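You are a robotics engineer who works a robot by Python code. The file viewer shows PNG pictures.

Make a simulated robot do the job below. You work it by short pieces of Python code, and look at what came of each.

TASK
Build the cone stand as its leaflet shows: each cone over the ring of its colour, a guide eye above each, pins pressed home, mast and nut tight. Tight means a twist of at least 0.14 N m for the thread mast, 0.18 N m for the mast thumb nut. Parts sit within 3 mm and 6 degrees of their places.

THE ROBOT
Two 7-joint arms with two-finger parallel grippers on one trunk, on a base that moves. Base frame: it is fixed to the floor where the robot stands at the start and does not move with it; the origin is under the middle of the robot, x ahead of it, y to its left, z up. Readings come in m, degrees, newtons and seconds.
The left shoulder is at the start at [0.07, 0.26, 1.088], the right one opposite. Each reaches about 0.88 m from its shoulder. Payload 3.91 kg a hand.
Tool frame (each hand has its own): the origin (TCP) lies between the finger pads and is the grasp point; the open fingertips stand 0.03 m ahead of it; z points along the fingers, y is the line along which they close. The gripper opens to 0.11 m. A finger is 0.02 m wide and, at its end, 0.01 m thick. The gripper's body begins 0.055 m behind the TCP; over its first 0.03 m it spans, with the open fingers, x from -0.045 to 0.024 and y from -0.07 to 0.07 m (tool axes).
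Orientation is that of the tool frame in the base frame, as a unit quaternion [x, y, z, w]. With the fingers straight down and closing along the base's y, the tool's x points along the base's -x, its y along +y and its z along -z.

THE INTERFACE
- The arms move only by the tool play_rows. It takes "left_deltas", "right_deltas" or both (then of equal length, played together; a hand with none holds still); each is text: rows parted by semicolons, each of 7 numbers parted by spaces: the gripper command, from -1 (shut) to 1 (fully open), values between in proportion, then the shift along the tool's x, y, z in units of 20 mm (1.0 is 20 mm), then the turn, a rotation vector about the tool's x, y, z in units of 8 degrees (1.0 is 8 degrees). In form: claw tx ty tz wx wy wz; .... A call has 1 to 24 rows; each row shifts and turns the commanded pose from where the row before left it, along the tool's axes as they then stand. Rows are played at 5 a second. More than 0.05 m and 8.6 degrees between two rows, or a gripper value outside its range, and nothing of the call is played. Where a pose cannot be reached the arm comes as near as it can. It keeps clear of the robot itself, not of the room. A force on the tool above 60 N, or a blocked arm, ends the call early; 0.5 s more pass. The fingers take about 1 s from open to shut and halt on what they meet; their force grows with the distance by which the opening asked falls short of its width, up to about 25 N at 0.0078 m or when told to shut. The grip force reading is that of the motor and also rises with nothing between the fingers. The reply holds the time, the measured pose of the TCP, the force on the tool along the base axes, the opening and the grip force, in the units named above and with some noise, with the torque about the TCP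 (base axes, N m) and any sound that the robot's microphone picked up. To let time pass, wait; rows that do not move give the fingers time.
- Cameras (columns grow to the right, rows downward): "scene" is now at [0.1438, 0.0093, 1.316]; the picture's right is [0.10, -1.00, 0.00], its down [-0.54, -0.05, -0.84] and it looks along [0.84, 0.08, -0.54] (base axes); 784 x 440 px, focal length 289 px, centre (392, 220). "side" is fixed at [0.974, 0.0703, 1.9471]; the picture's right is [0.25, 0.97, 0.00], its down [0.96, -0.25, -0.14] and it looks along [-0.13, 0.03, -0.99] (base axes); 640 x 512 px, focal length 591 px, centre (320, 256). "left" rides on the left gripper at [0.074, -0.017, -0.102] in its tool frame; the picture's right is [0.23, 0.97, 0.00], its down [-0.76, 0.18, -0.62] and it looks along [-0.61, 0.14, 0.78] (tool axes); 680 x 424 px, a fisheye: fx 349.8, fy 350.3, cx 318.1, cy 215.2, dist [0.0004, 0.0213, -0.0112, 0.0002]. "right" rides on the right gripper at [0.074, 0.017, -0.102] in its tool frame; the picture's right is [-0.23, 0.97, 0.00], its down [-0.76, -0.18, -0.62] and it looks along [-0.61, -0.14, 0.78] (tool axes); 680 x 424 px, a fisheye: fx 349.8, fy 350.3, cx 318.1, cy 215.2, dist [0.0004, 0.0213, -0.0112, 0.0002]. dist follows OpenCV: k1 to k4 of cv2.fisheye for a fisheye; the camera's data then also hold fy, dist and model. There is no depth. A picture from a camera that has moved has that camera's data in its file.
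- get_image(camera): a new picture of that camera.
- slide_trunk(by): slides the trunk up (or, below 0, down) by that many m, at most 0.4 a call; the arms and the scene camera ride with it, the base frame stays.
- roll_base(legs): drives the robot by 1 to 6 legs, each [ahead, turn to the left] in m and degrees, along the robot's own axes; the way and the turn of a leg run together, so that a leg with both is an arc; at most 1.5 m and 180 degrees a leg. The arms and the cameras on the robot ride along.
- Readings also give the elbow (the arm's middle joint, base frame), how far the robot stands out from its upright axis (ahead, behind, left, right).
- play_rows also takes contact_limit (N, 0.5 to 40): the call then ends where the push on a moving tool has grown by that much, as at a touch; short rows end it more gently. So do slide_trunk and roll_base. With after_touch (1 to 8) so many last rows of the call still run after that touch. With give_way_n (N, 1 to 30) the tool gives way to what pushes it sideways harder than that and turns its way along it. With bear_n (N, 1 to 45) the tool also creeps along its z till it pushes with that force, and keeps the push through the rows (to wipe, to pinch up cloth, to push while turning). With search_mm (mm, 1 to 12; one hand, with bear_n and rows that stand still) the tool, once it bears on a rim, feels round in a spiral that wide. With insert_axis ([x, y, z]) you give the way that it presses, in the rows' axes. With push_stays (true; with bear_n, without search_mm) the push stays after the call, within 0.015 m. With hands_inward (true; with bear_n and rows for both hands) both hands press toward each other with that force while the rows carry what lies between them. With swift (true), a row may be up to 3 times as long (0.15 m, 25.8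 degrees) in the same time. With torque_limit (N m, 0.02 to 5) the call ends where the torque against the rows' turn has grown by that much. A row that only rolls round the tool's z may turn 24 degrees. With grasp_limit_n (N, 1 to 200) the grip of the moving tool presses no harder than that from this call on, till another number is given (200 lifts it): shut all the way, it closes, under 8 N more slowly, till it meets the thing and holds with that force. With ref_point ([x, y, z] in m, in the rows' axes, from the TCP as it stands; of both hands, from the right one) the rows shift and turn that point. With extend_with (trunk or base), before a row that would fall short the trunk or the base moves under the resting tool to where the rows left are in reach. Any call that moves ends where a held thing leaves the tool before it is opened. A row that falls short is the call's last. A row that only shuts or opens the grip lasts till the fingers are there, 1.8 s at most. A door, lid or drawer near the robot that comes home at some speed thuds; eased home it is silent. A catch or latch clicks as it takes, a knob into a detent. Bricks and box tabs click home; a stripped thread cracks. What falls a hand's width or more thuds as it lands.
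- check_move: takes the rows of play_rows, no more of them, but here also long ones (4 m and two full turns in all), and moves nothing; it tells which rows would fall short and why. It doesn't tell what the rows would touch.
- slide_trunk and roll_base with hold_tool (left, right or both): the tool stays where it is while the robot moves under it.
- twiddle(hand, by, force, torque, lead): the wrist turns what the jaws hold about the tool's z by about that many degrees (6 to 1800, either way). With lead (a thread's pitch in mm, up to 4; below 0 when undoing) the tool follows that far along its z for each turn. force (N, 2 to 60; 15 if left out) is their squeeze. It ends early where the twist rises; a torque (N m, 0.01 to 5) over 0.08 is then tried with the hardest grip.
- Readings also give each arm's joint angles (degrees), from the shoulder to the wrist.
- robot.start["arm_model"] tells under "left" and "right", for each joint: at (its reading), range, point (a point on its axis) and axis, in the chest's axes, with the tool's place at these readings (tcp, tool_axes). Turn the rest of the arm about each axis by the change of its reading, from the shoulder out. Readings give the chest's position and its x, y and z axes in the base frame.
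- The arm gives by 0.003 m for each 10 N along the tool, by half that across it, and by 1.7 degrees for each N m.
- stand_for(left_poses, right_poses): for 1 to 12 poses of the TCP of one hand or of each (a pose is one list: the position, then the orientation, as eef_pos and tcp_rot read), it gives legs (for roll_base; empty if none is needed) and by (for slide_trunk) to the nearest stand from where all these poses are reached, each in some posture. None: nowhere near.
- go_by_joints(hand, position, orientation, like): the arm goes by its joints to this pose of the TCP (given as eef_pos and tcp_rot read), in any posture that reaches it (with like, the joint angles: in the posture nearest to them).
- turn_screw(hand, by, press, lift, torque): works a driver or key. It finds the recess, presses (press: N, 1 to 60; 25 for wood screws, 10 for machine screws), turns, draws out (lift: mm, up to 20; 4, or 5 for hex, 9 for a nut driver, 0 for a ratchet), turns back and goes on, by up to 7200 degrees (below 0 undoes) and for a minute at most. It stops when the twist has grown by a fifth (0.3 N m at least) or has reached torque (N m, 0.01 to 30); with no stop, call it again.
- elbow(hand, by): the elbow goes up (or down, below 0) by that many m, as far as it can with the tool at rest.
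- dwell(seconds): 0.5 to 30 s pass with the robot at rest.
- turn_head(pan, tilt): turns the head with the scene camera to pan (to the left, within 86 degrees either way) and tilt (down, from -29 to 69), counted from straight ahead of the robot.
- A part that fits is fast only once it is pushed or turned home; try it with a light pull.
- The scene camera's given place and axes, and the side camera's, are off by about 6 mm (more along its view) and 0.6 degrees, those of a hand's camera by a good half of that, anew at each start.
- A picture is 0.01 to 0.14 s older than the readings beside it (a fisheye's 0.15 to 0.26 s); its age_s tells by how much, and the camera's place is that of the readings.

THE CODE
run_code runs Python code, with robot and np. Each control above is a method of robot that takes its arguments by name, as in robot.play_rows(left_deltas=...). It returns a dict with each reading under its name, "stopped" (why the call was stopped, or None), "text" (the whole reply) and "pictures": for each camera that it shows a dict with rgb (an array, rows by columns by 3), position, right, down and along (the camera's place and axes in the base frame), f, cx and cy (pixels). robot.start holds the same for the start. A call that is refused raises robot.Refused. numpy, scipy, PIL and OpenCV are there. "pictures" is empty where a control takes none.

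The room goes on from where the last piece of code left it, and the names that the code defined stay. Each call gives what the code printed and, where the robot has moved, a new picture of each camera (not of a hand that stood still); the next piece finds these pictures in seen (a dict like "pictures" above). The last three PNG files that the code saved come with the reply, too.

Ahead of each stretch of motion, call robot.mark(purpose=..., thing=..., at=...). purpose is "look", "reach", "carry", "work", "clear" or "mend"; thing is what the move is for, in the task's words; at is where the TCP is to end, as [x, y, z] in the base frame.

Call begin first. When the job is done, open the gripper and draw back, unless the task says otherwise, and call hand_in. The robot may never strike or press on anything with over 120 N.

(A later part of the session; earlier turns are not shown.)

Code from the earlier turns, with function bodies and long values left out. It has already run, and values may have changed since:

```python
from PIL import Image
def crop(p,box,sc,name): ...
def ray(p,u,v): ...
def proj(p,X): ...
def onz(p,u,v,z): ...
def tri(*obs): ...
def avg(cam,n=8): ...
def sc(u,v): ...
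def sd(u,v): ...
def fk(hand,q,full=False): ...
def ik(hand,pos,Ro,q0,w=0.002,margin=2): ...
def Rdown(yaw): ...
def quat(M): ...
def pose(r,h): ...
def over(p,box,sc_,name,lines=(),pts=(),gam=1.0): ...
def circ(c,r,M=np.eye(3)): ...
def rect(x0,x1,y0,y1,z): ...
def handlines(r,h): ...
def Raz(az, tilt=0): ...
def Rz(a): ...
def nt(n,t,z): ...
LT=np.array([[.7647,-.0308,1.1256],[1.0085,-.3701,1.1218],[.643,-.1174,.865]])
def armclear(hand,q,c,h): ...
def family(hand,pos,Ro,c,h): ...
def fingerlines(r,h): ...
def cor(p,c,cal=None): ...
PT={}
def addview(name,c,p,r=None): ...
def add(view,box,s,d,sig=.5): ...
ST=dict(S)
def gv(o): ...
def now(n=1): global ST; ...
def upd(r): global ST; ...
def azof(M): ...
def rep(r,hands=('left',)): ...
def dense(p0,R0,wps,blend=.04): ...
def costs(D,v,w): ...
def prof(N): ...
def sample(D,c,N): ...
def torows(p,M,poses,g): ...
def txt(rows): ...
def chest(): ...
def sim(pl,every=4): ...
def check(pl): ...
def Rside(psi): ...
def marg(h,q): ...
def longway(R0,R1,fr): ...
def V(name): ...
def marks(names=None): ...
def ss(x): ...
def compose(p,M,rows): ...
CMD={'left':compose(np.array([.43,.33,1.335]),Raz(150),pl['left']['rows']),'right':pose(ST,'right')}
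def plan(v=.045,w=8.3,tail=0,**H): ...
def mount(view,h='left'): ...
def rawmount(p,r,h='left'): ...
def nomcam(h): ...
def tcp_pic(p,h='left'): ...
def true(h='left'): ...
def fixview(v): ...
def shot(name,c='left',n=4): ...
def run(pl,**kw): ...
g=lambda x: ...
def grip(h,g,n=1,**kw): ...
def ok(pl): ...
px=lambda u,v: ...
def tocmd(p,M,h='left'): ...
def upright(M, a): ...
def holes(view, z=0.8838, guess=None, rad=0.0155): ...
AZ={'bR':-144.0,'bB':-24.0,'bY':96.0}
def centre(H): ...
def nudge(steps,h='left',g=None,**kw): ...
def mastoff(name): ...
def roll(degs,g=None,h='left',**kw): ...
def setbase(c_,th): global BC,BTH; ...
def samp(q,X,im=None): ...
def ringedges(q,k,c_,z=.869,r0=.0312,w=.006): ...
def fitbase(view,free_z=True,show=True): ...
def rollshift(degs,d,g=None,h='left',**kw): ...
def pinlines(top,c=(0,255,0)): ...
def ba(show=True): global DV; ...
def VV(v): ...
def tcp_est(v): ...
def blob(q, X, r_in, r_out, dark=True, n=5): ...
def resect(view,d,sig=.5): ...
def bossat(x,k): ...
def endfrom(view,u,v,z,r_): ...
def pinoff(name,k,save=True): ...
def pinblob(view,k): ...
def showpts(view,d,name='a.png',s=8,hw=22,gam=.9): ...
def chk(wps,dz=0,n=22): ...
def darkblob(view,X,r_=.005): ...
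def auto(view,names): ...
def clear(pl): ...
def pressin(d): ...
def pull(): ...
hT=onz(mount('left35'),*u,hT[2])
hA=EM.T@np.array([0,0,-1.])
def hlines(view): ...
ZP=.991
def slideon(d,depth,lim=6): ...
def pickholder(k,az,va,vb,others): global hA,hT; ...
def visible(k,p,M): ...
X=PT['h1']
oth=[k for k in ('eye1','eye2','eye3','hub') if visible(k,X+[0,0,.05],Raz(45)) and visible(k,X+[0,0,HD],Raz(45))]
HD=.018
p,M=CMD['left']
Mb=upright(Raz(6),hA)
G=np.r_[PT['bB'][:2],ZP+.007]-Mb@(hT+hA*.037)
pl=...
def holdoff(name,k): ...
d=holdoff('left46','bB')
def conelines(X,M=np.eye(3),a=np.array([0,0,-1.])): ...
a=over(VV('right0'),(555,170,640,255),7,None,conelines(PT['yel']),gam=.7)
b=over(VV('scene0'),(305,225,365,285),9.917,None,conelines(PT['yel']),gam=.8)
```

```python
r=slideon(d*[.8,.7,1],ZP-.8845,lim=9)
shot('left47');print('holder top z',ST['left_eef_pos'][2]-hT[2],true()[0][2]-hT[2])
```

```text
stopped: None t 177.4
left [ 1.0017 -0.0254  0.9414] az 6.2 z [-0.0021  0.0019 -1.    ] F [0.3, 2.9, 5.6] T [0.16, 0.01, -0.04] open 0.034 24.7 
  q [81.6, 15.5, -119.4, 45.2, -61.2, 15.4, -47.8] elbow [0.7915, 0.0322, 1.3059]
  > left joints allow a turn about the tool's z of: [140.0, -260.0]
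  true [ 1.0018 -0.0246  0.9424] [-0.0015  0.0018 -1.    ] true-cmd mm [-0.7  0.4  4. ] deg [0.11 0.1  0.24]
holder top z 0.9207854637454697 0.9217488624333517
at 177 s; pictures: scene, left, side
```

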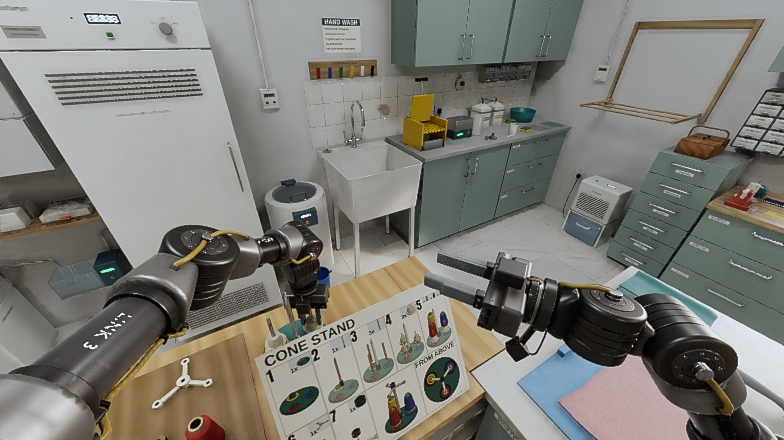

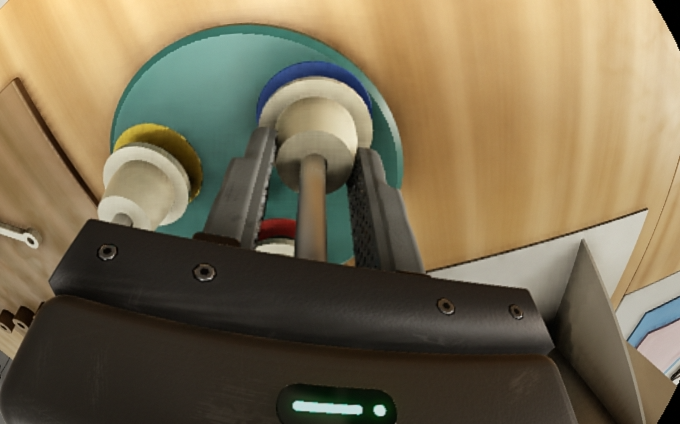

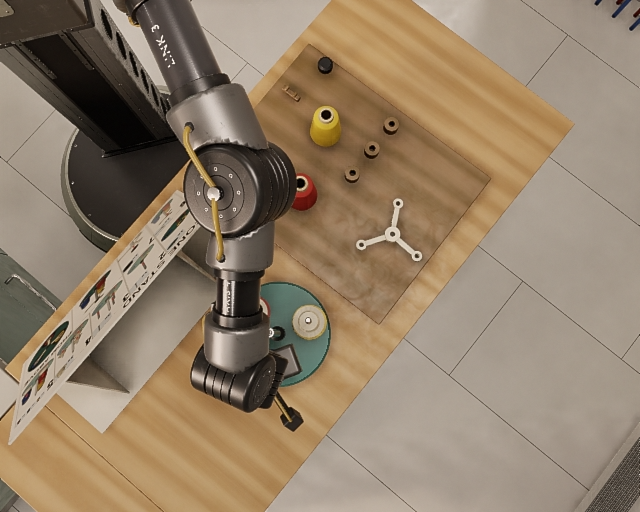

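```python
robot.mark(purpose='clear',thing='cone holder',at=[1.003,-.024,1.05])
r=nudge([[.0005,0,.002]],g=gv(.05));r=grip('left',gv(.05)) if ST['left_opening']<.045 else r
p,M=CMD['left'];X=PT['yel'];CD=-.010
robot.mark(purpose='reach',thing='yellow cone',at=(X+[0,0,CD]).tolist())
pl=plan(tail=1,left=dict(wps=[([p[0],p[1],1.052],M,.02),([1.003,.035,1.054],None,.03),([.94,.098,1.052],None,.05),([X[0],X[1],1.03],None,.02),(X+[0,0,.045],Raz(80))],g=gv(.07),gat=.55))
assert ok(pl);r=run(pl)
shot('left48');over(V('left48'),(220,20,420,220),5,'a.png',conelines(X),gam=.9)
print(auto('left48',['yel']))
```

```text
stopped: None t 178.3
left [ 1.0033 -0.0269  0.9417] az 6.2 z [-0.0021  0.0019 -1.    ] F [0.4, -0.3, 0.0] T [0.01, -0.03, 0.0] open 0.0499 0.0 
  q [81.7, 15.6, -119.3, 45.6, -61.2, 15.2, -47.6] elbow [0.7948, 0.0262, 1.3089]
  > left joints allow a turn about the tool's z of: [140.0, -260.0]
  true [ 1.0027 -0.0259  0.9426] [-0.0033  0.0029 -1.    ] true-cmd mm [-0.3 -0.8  2.2] deg [0.17 0.21 0.19]
stopped: None t 182.3
left [0.6054 0.1762 1.0069] az 80.2 z [-0.0043 -0.001  -1.    ] F [0.3, -0.2, 0.1] T [-0.01, 0.01, -0.01] open 0.0701 0.0 
  q [83.7, 90.0, -112.6, 132.8, -68.1, -18.9, 29.4] elbow [0.4537, 0.3309, 1.363]
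  > left joints allow a turn about the tool's z of: [200.0, -140.0]
  true [0.605  0.1766 1.0075] [-0.0035 -0.0022 -1.    ] true-cmd mm [ 0.6 -0.3  1.8] deg [-0.13  0.2   0.24]
yel [312.3 143.9] r 9.2; 
{'yel': array([312.3387, 143.851 ])}
at 182 s; pictures: scene, right, left, side, a.png
```

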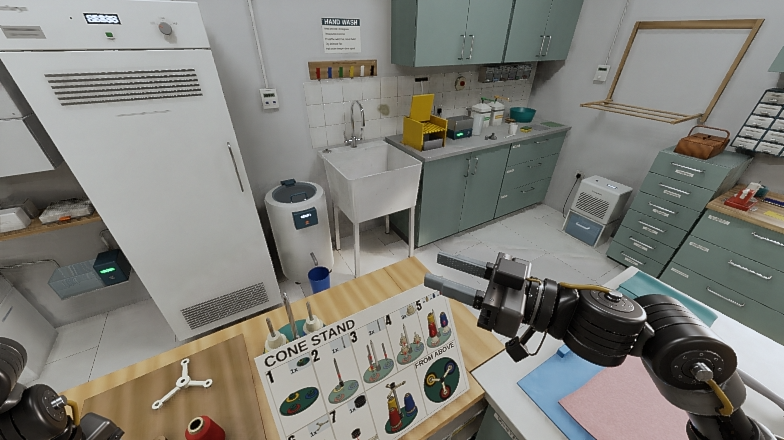

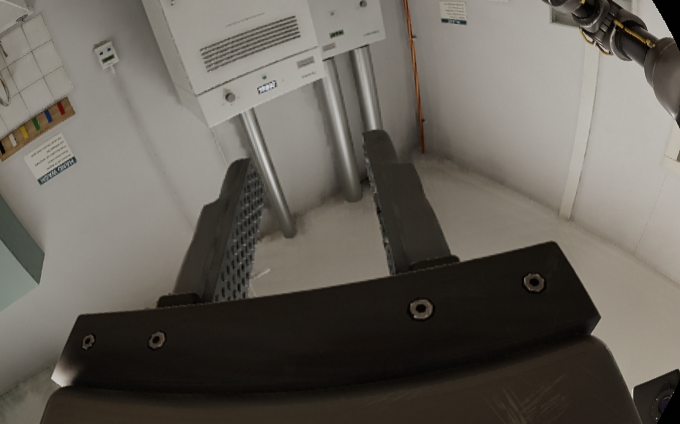

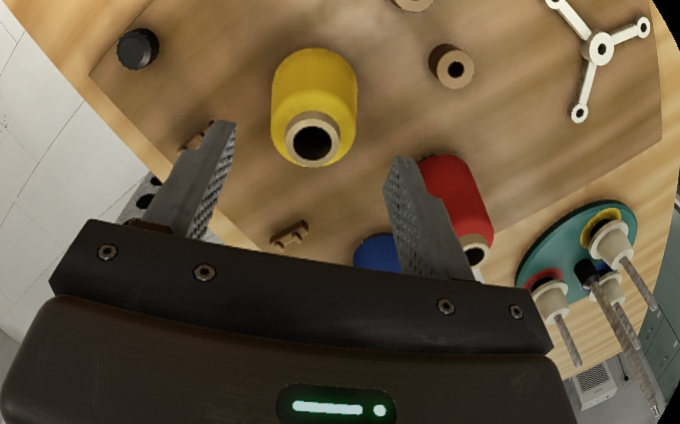

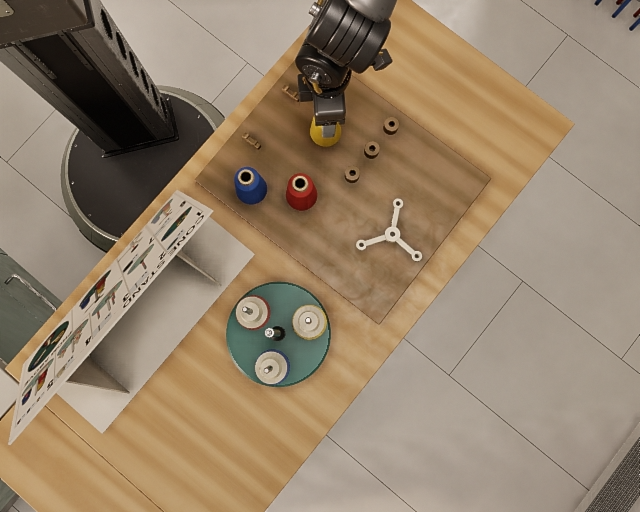

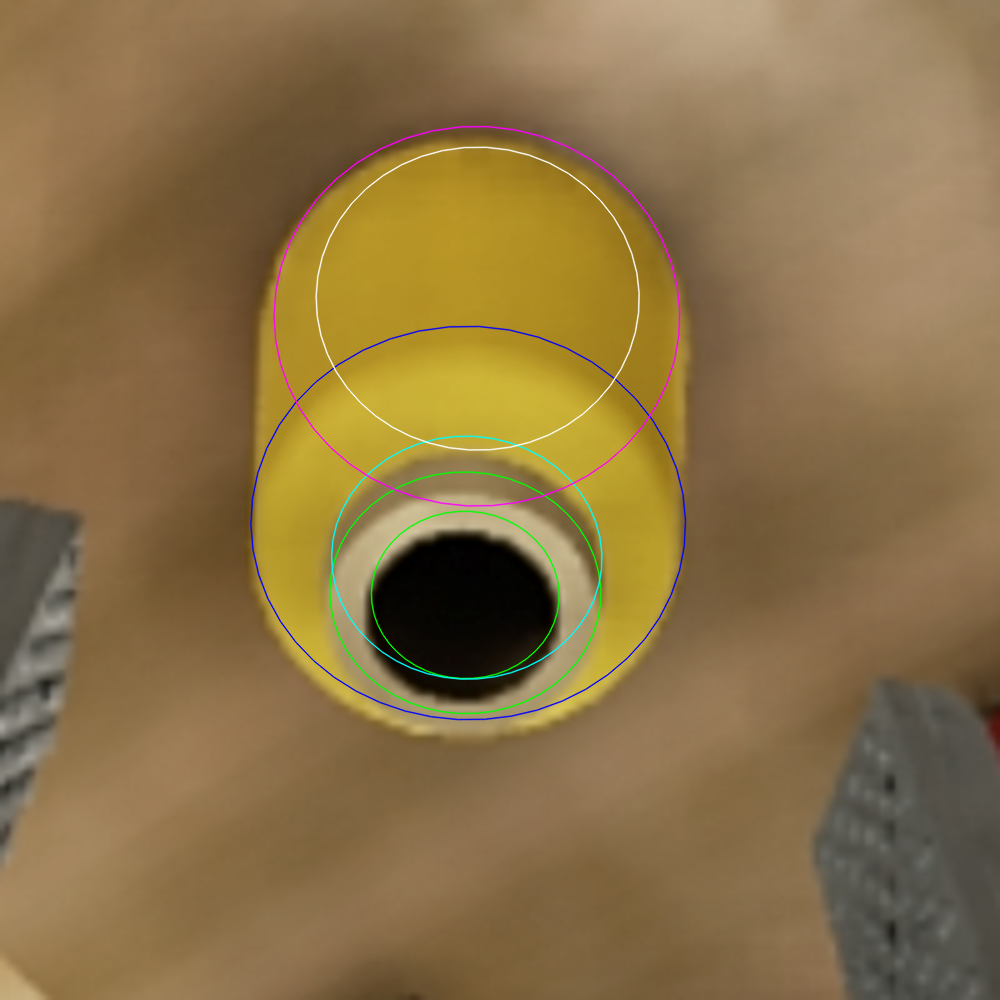

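```python
def conelines(X,M=np.eye(3),a=np.array([0,0,-1.])):
    return [(circ(X+a*z,r_,M),c_) for z,r_,c_ in ((0,.013,(0,255,0)),(0,.009,(0,255,0)),(.015,.0225,(0,255,255)),(.084,.0295,(255,0,255)))]
def pickcone(k,az,va,vb,others):
    global cT,cA
    shot(va);d=auto(va,[k]+others);add(va,(0,0),1,d,.4);e,EM=resect(va,d);off=e-CMD['left'][0];print(off);assert np.abs(off).max()<.006
    X=onz(VV(va),*d[k],PT[k][2]);print(X,PT[k])
    run(plan(v=.022,left=dict(wps=[(X+[0,0,CD]-off*[.7,.7,.3],Raz(az))])))
    grip('left',-1,2);assert .044<ST['left_opening']<.056
    shot(vb);e,EM=true();z=(e[2]+ST['left_eef_pos'][2])/2-X[2];o=darkblob(vb,e+EM@[0,0,z],.009)
    cT=onz(mount(vb),*o[0],z) if o else EM.T@(X-e);cA=EM.T@np.array([0,0,-1.]);print(cT,cA,o)
    over(V(vb),(220,30,420,260),4,'b.png',conelines(e+EM@cT),gam=.9)
def coneoff(name,k):
    shot(name);lp_,LM=true();rp=np.array(ST['left_eef_pos']);w=(lp_+rp)/2+LM@(cT+cA*.096);B=np.r_[PT[k][:2],ZP];print('off by pose mm',((B-w)*1000).round(1))
    L=conelines(lp_+LM@cT,LM,LM@cA)+[(circ(np.r_[PT[kk][:2],.872],.0314),(255,255,255)) for kk in AZ]+[(circ(np.r_[PT[kk][:2],ZP],.003),(255,0,255)) for kk in AZ]+[(circ(np.r_[BC,1.0835],.002),(255,0,0))]
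    over(V(name),(130,0,500,270),3.4,'a.png',L);return B-w
pickcone('yel',80,'left48','left49',['eye2','eye3','hub'])
p,M=CMD['left'];Mb=upright(Raz(126),cA);G=np.r_[PT['bY'][:2],ZP+.008]-Mb@(cT+cA*.096)
robot.mark(purpose='carry',thing='yellow cone',at=[G[0],G[1],.98])
pl=plan(tail=1,left=dict(wps=[(p+[0,0,.06],M,.03),([.72,.185,1.06],None,.05),([.87,.10,1.105],None,.04),([G[0],G[1],1.103],Mb,.015),(G,Mb)]))
assert ok(pl);r=run(pl)
d=coneoff('left50','bY')
```

```text
yel [312.3 143.9] r 9.2; eye2 [579.9 113.2] r 4.2; eye3 [643.7  27.7] r 4.2; hub [602.   49.3] r 4.7; 
left48 [ 0.36 -2.07  0.16 -0.   -0.03  0.03] res [ 0.1 -0.3  0.1  0.6 -0.5 -0.2  0.1 -0. ]
[0.0008 0.0012 0.0004]
[0.6044 0.1767 0.9607] [0.6045 0.1769 0.9607]
stopped: None t 183.8
left [0.6039 0.1745 0.9502] az 80.2 z [-0.0043 -0.001  -1.    ] F [-0.4, -0.9, -0.8] T [-0.04, -0.01, 0.02] open 0.0701 0.1 
  q [75.0, 85.3, -117.7, 126.1, -54.1, -24.4, 23.4] elbow [0.4799, 0.3284, 1.3481]
  > left joints allow a turn about the tool's z of: [190.0, -140.0]
  true [0.6034 0.1759 0.952 ] [-0.0048 -0.0023 -1.    ] true-cmd mm [-0.5  0.1  1.4] deg [-0.13  0.27  0.26]
stopped: None t 185.0
left [0.6055 0.1741 0.9513] az 80.2 z [-0.0046 -0.0039 -1.    ] F [0.1, 0.5, 0.2] T [0.0, -0.04, 0.01] open 0.0483 24.9 
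  q [74.9, 85.2, -117.6, 126.1, -54.2, -24.4, 23.5] elbow [0.4803, 0.3265, 1.3473]
  > left_mean force: [0.05, 0.06, 0.16]
  > right_mean force: [-0.06, 0.01, -0.11]
  > left joints allow a turn about the tool's z of: [190.0, -140.0]
[ 0.0005  0.0003 -0.0093] [0.0023 0.0029 1.    ] (array([312.8979, 211.631 ]), np.float64(0.009409741213953014))
stopped: None t 188.2
left [0.9428 0.0578 1.0841] az 126.1 z [ 0.  0. -1.] F [0.4, -0.8, -0.7] T [0.0, 0.02, -0.01] open 0.0483 25.1 
  q [100.0, 37.9, -116.2, 80.2, -71.5, 11.2, 78.5] elbow [0.7429, 0.1658, 1.4194]
  > left joints allow a turn about the tool's z of: [260.0, -90.0]
  true [0.9425 0.0596 1.0854] [-0.002  -0.0037 -1.    ] true-cmd mm [-1.3  0.2 -0.3] deg [-0.01  0.06  0.16]
off by pose mm [ 1.2  0.7 -7. ]
at 188 s; pictures: scene, left, side, b.png, a.png
```

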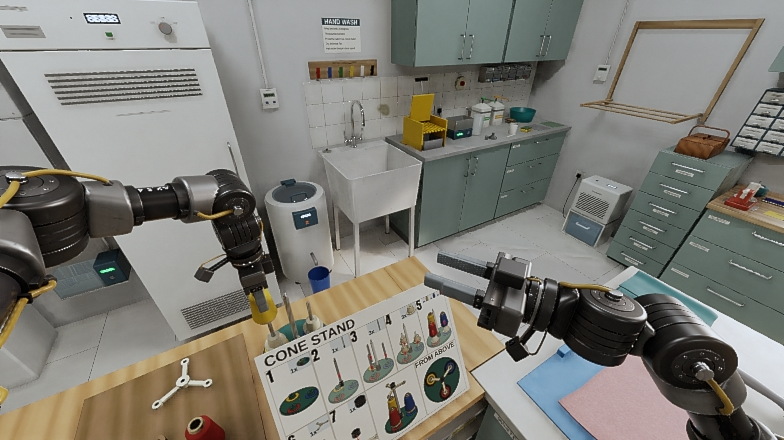

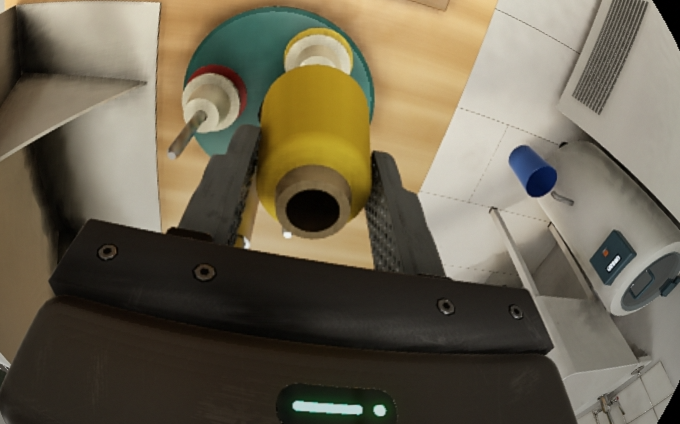

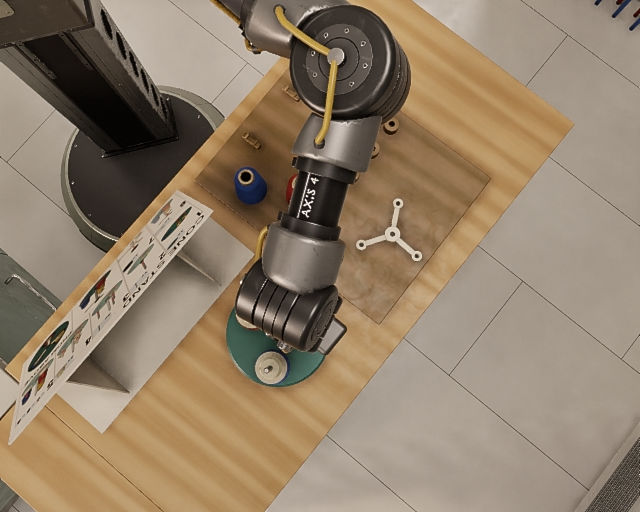

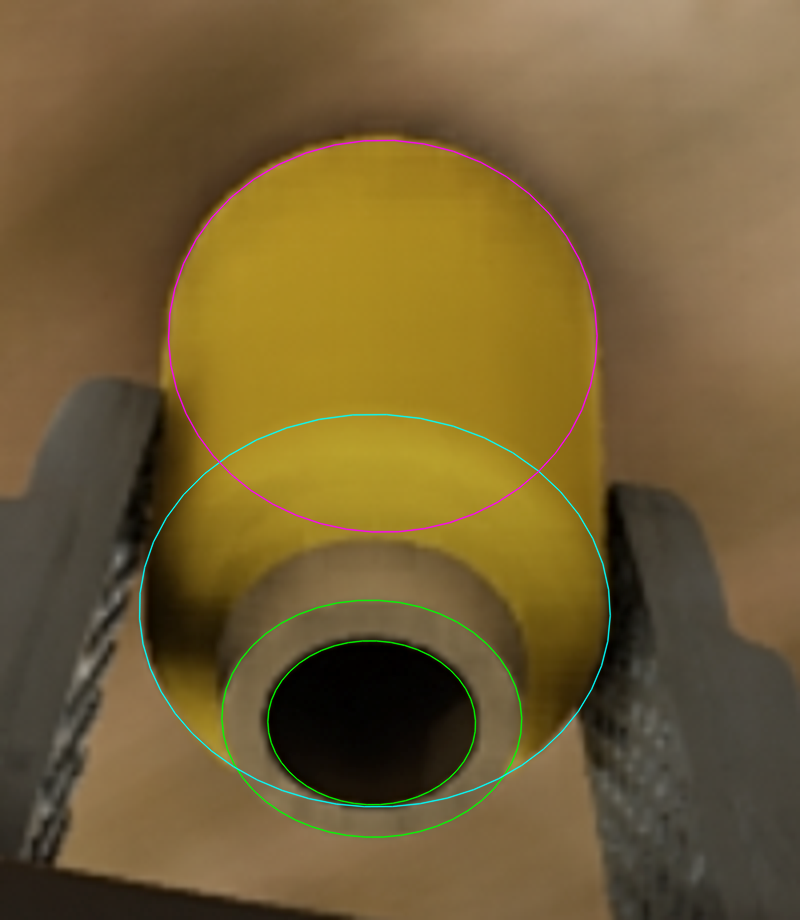

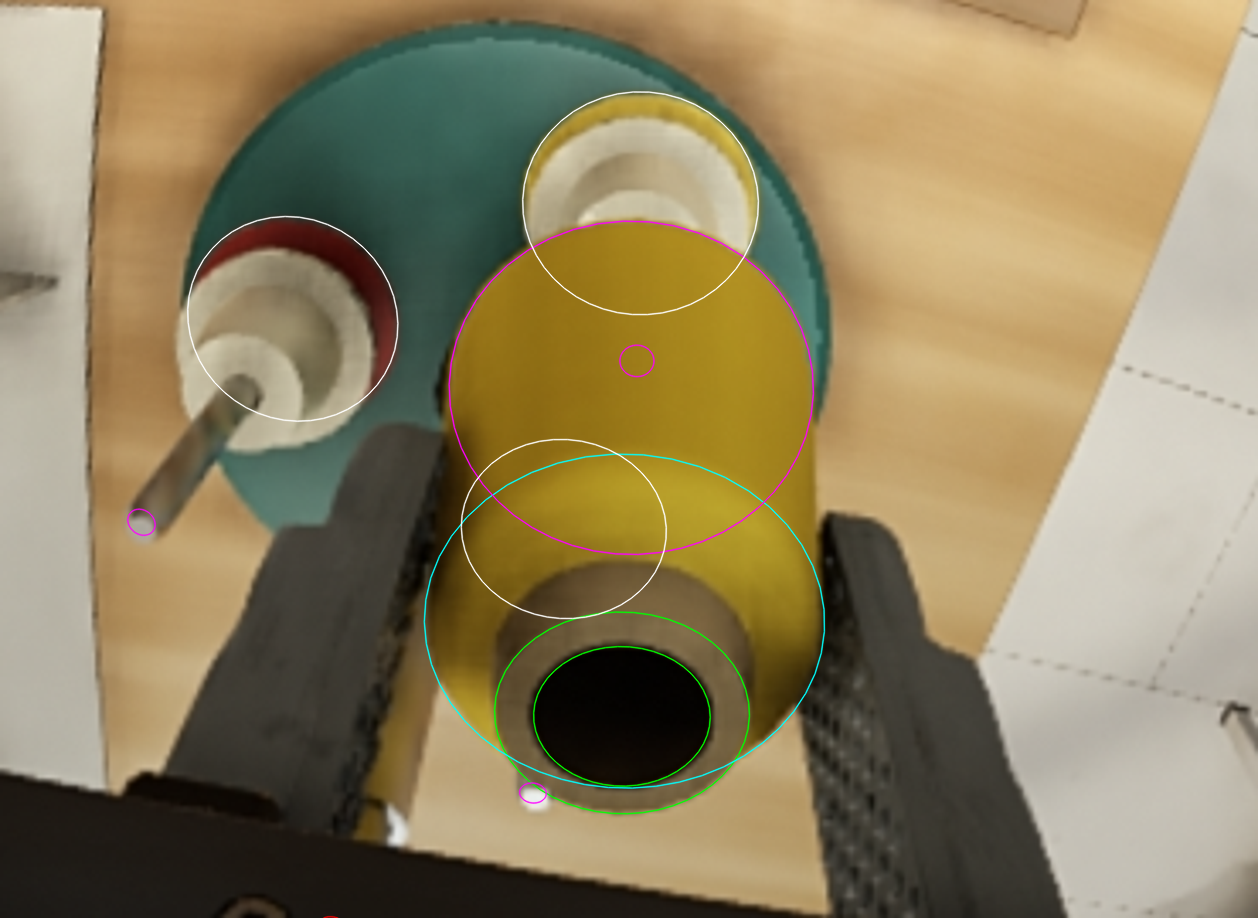

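```python
r=slideon(np.array([.0014,-.0002,-.007]),ZP-.889,lim=7)
shot('left51');print('cone top z',ST['left_eef_pos'][2]-cT[2],true()[0][2]-cT[2]);lp_,LM=true()
over(V('left51'),(220,30,420,260),4,'a.png',conelines(lp_+LM@cT,LM,LM@cA),gam=.7)
```

```text
stopped: stopped in row 21 (left hand): the force on the tool changed by as much as was asked; the commanded pose now lies on the row's line, as far along as the tool got t 194.2
left [0.9458 0.0573 0.9781] az 126.1 z [ 0.  0. -1.] F [0.7, -0.6, 0.3] T [-0.01, -0.05, 0.0] open 0.0483 24.9 
  q [87.3, 34.5, -117.8, 71.2, -61.3, 7.1, 75.2] elbow [0.7514, 0.1415, 1.3483]
  > left joints allow a turn about the tool's z of: [260.0, -110.0]
  > stopped in row 21 (left hand): the force on the tool changed by as much as was asked; the commanded pose now lies on the row's line, as far along as the tool got
  true [0.9451 0.0571 0.9783] [-0.0024 -0.0014 -1.    ] true-cmd mm [-0.1 -2.1  4.6] deg [0.12 0.08 0.08]
cone top z 0.9874132283902305 0.987681537777897
at 194 s; pictures: scene, left, side, a.png
```

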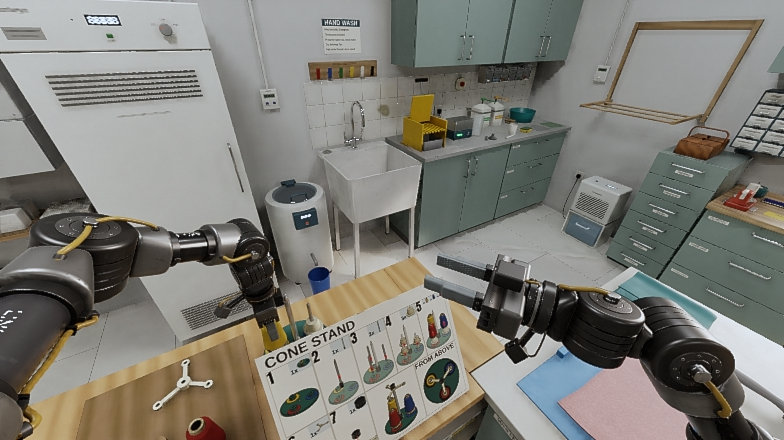

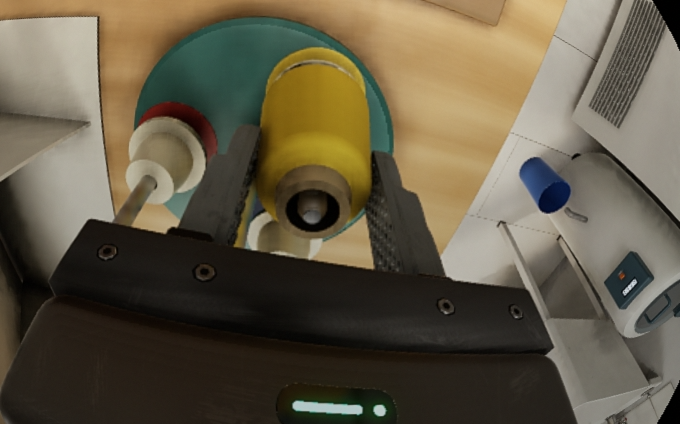

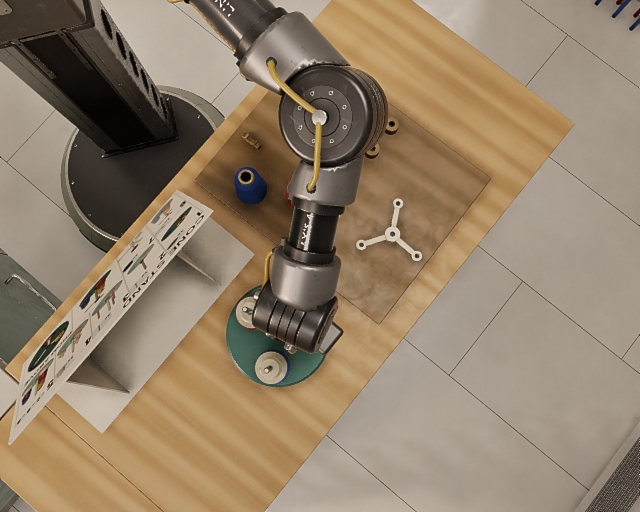

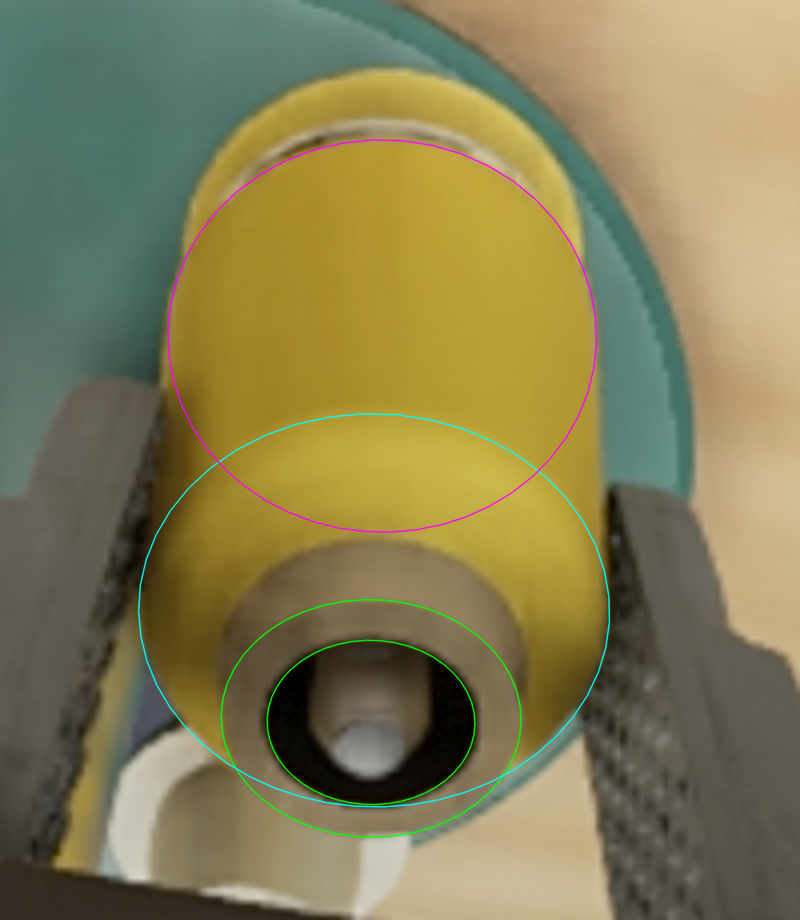

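```python
robot.mark(purpose='clear',thing='yellow cone',at=[.944,.06,1.047])
r=grip('left',gv(.068));shot('left52');p,M=CMD['left'];X=PT['blue'];print(ST['chest position'])
Image.fromarray(np.hstack([over(V(v),(240,40,400,250),3.5,None,gam=.7) for v in ('left51','left52')])).save('c.png')
robot.mark(purpose='reach',thing='blue cone',at=(X+[0,0,CD]).tolist())
pl=plan(tail=1,left=dict(wps=[([p[0],p[1],1.048],M,.02),([.715,.115,1.04],None,.06),([X[0],X[1],1.022],Raz(95),.012),(X+[0,0,.045],Raz(95))]))
assert clear(pl)>.09 and ok(pl);r=run(pl)
shot('left53');over(V('left53'),(220,20,420,220),4,'a.png',conelines(X),gam=.7)
print(auto('left53',['blue']));clear(plan(left=dict(wps=[(X+[0,0,CD],Raz(95))])))
```

```text
stopped: None t 194.8
left [0.9454 0.0573 0.9778] az 126.1 z [ 0.  0. -1.] F [-0.6, 0.6, 0.4] T [0.0, 0.0, 0.02] open 0.0684 0.0 
  q [87.3, 34.6, -117.8, 71.4, -61.3, 7.0, 75.3] elbow [0.7516, 0.1442, 1.3534]
  > left_mean force: [0.34, 0.08, 0.27]
  > right_mean force: [0.47, -0.2, -0.01]
  > left joints allow a turn about the tool's z of: [260.0, -110.0]
[0.3555, -0.3061, 1.3802]
arm axis to leaflet 0.101 q end [  87.   52. -118.  137.  -69.  -23.   87.]
stopped: None t 197.6
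left [0.6778 0.0157 1.0063] az 95.2 z [ 0.  0. -1.] F [-0.6, 0.7, -0.4] T [0.01, 0.0, 0.01] open 0.0684 0.0 
  q [88.8, 51.8, -120.8, 137.5, -68.0, -23.4, 86.6] elbow [0.6819, 0.2363, 1.3594]
  > left joints allow a turn about the tool's z of: [250.0, -80.0]
  true [0.6784 0.0189 1.0054] [ 0.0001  0.0021 -1.    ] true-cmd mm [ 0.7  3.5 -0.3] deg [ 0.12 -0.01  0.28]
blue [314.3 143.2] r 9.0; 
{'blue': array([314.3116, 143.151 ])}
arm axis to leaflet 0.092 q end [  80.   51. -122.  130.  -62.  -29.   79.]
at 198 s; pictures: scene, right, left, side, c.png, a.png
```

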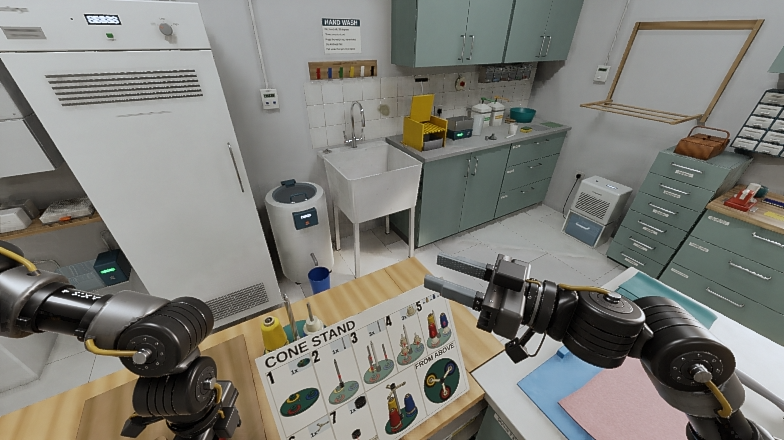

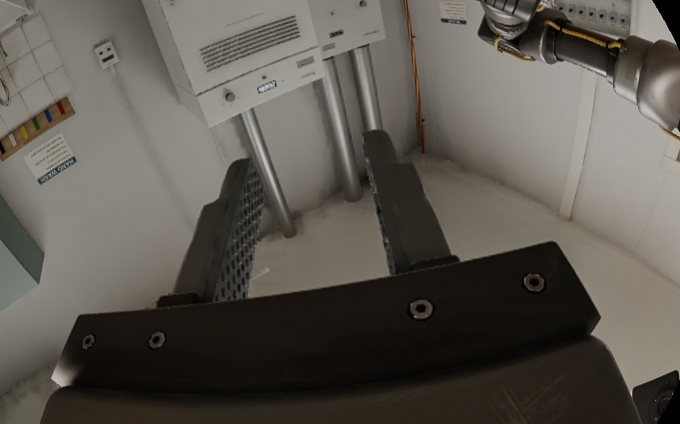

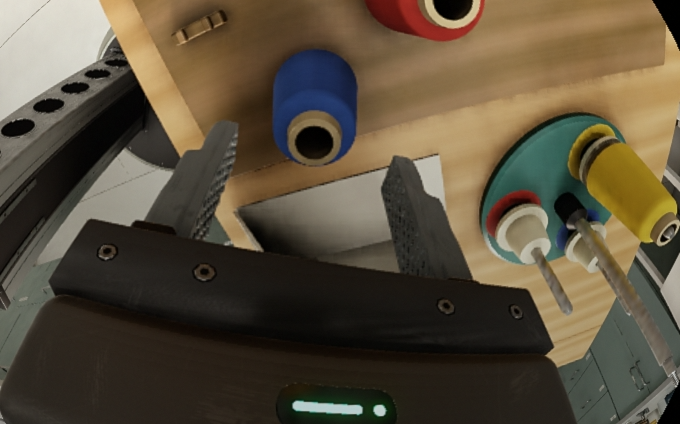

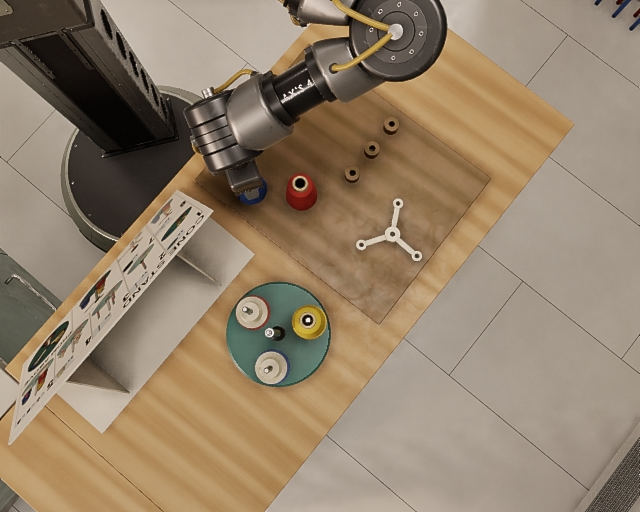

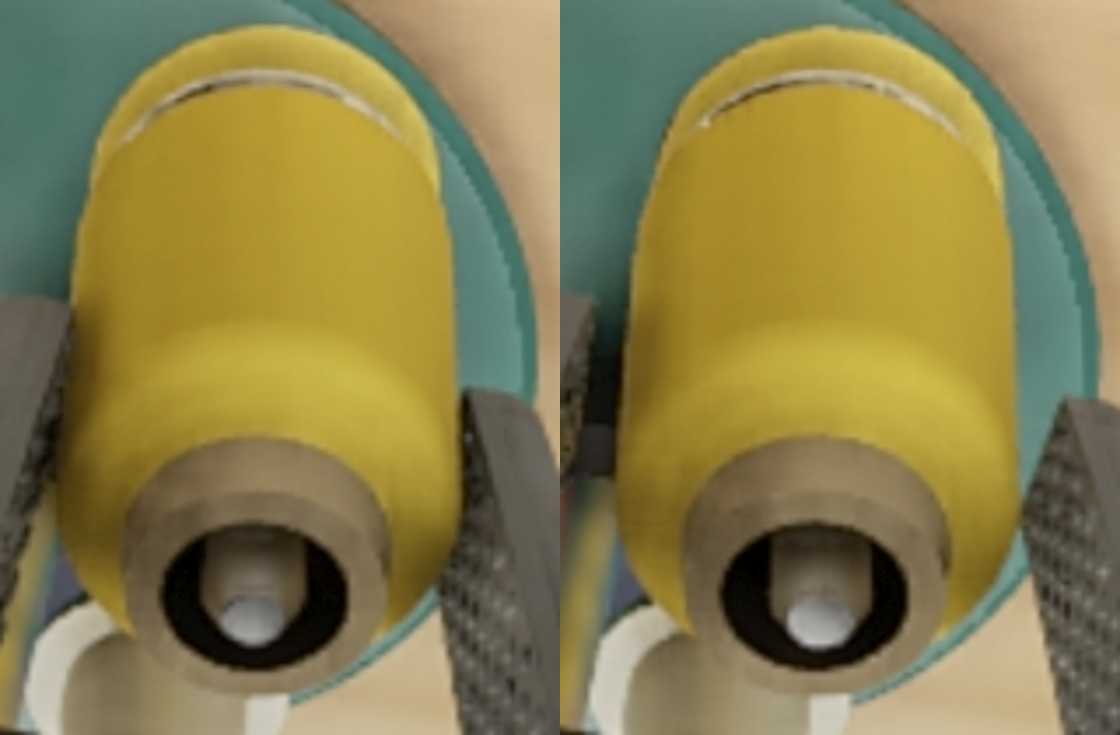

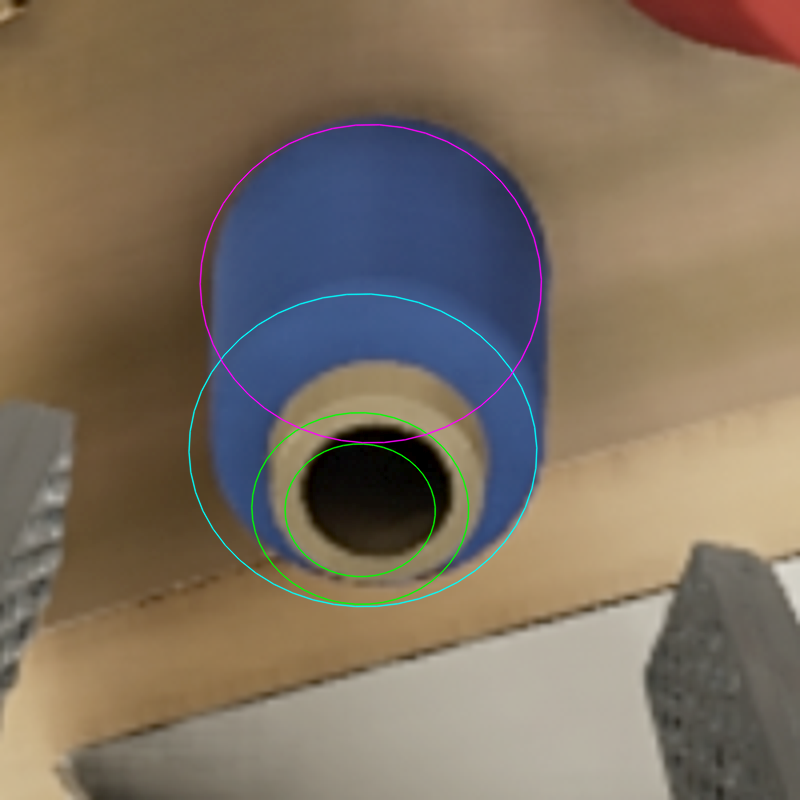

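```python
pickcone('blue',95,'left53','left54',[])
p,M=CMD['left'];Mb=upright(Raz(6),cA);G=np.r_[PT['bB'][:2],ZP+.008]-Mb@(cT+cA*.096)
robot.mark(purpose='carry',thing='blue cone',at=[G[0],G[1],.98])
pl=plan(tail=1,left=dict(wps=[(p+[0,0,.03],M,.02),([.682,.04,1.072],M,.025),([.76,.115,1.09],None,.05),([.965,.085,1.108],None,.05),([1.012,.02,1.105],Mb,.02),([G[0],G[1],1.102],Mb,.012),(G,Mb)]))
def conecl(pl,obs):
    P_=np.array([CMD['left'][0]]+[p for p,M in pl['left']['poses']]);P_=np.vstack([np.linspace(P_[i],P_[i+1],6) for i in range(len(P_)-1)])
    for nm,(X,r_) in obs.items():
        dh=np.linalg.norm(P_[:,:2]-X[:2],axis=1)-r_-.03;dv=P_[:,2]-.087-X[2];print(nm,'clear',np.maximum(dh,dv).min().round(3),end='; ')
    print()
conecl(pl,dict(red=(PT['red'],.026),yel=(np.r_[PT['bY'][:2],ZP],.026),mast=(np.r_[BC,1.084],.006),leaf=(LT[0],.02)))
sim(pl,3)
assert clear(pl)>.088 and ok(pl)
```

```text
blue [314.3 143.2] r 9.0; 
left53 [-1.77  2.    0.28 -0.07 -0.07 -0.01] res [-0.2  0.2]
[-0.0005  0.0011  0.0008]
[0.6777 0.0155 0.9607] [0.6777 0.0154 0.9607]
stopped: None t 198.9
left [0.6772 0.0155 0.9487] az 95.2 z [-0.0028 -0.0001 -1.    ] F [-0.5, 0.2, 0.4] T [0.01, -0.01, 0.04] open 0.0684 0.0 
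  q [80.1, 50.5, -122.3, 129.4, -61.0, -29.3, 78.4] elbow [0.6812, 0.2289, 1.323]
  > left joints allow a turn about the tool's z of: [250.0, -90.0]
  true [0.6775 0.0161 0.949 ] [ 0.0001  0.0017 -1.    ] true-cmd mm [-0.6  1.3 -1.5] deg [ 0.1  -0.01  0.24]
stopped: None t 200.1
left [0.6776 0.0155 0.9488] az 95.2 z [-0.0028 -0.0001 -1.    ] F [-0.6, 0.0, 0.7] T [0.0, 0.02, 0.0] open 0.0487 25.0 
  q [80.2, 50.5, -122.3, 129.3, -60.9, -29.1, 78.3] elbow [0.6812, 0.2289, 1.323]
  > left_mean force: [0.19, -0.25, 0.42]
  > right_mean force: [0.02, 0.22, 0.06]
  > left joints allow a turn about the tool's z of: [250.0, -90.0]
[-0.0006 -0.0002 -0.0117] [-0.0011  0.0012  1.    ] None
red clear 0.013; yel clear 0.023; mast clear 0.021; leaf clear 0.048; 
left 19 rows
  0 [0.678 0.015 0.964] [  82.   51. -120.  132.  -64.  -28.   81.] 0.0 0.0
  3 [0.689 0.046 1.07 ] [ 101.   59. -118.  141.  -74.  -11.   83.] 0.0 0.0
  6 [0.771 0.107 1.09 ] [ 105.   63. -117.  120.  -75.   -1.   36.] 0.0 0.0
  9 [0.866 0.099 1.099] [ 105.   51. -117.  100.  -73.    6.    4.] 0.0 0.0
  12 [0.958 0.079 1.107] [ 104.   36. -122.   75.  -69.   17.  -28.] 0.0 0.0
  15 [ 1.008 -0.008  1.103] [ 101.   21. -124.   61.  -68.   23.  -42.] 0.0 0.0
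  18 [ 1.005 -0.024  1.083] [  99.   20. -124.   62.  -66.   22.  -40.] 0.0 0.0
arm axis to leaflet 0.092 q end [  99.   20. -124.   62.  -66.   22.  -40.]
at 200 s; pictures: scene, right, left, side, b.png
```

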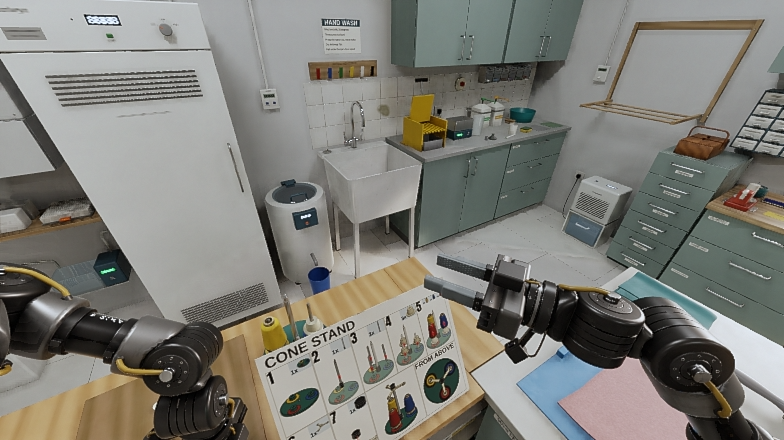

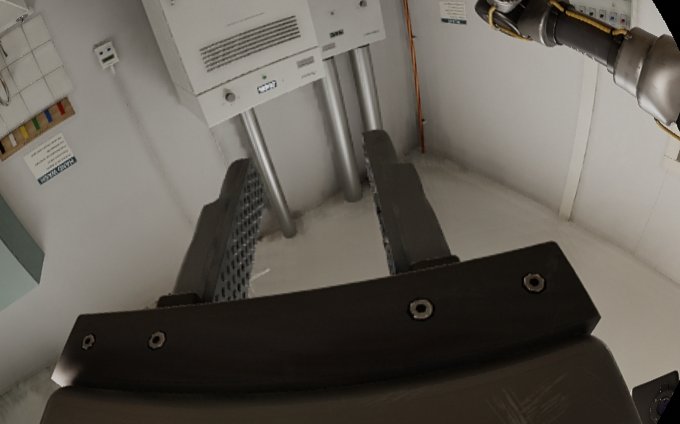

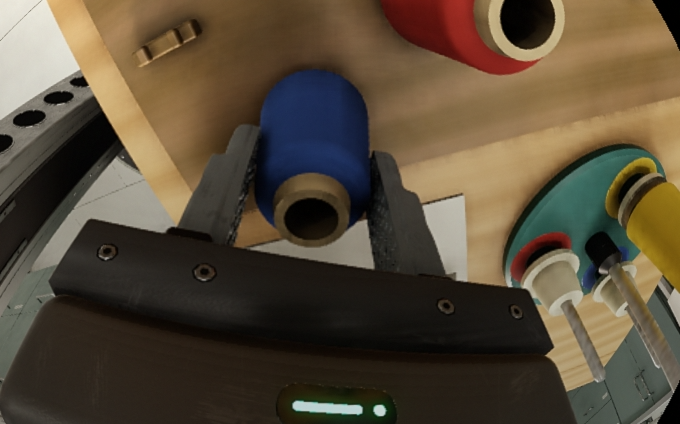

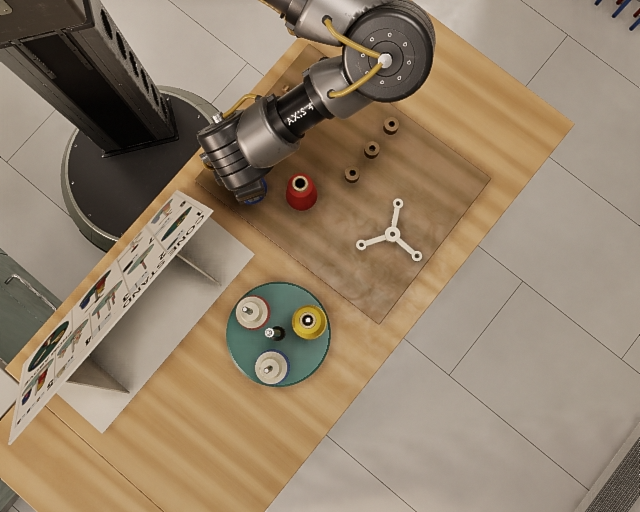

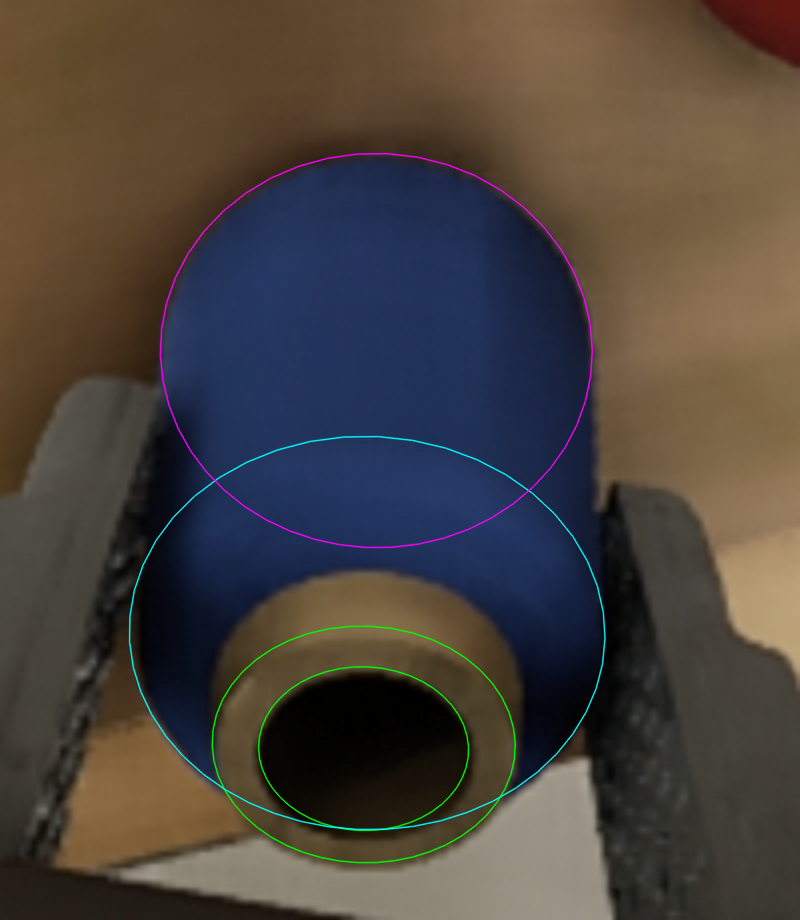

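```python
cT=cT+[-.0005,.0004,0]
r=run(pl);d=coneoff('left55','bB')
```

```text
stopped: None t 204.4
left [ 1.0058 -0.0251  1.0819] az 5.8 z [-0.0019 -0.0021 -1.    ] F [0.3, 0.1, -0.5] T [-0.04, 0.03, -0.05] open 0.0487 24.7 
  q [98.8, 20.1, -123.3, 62.0, -66.4, 21.3, -40.0] elbow [0.7885, 0.0575, 1.418]
  > left joints allow a turn about the tool's z of: [140.0, -220.0]
  true [ 1.0046 -0.0249  1.0827] [-0.0032 -0.0023 -1.    ] true-cmd mm [-0.8 -0.7 -0.6] deg [-0.21  0.24 -0.09]
off by pose mm [ 1.   1.6 -7. ]
at 204 s; pictures: scene, right, left, side, a.png
```

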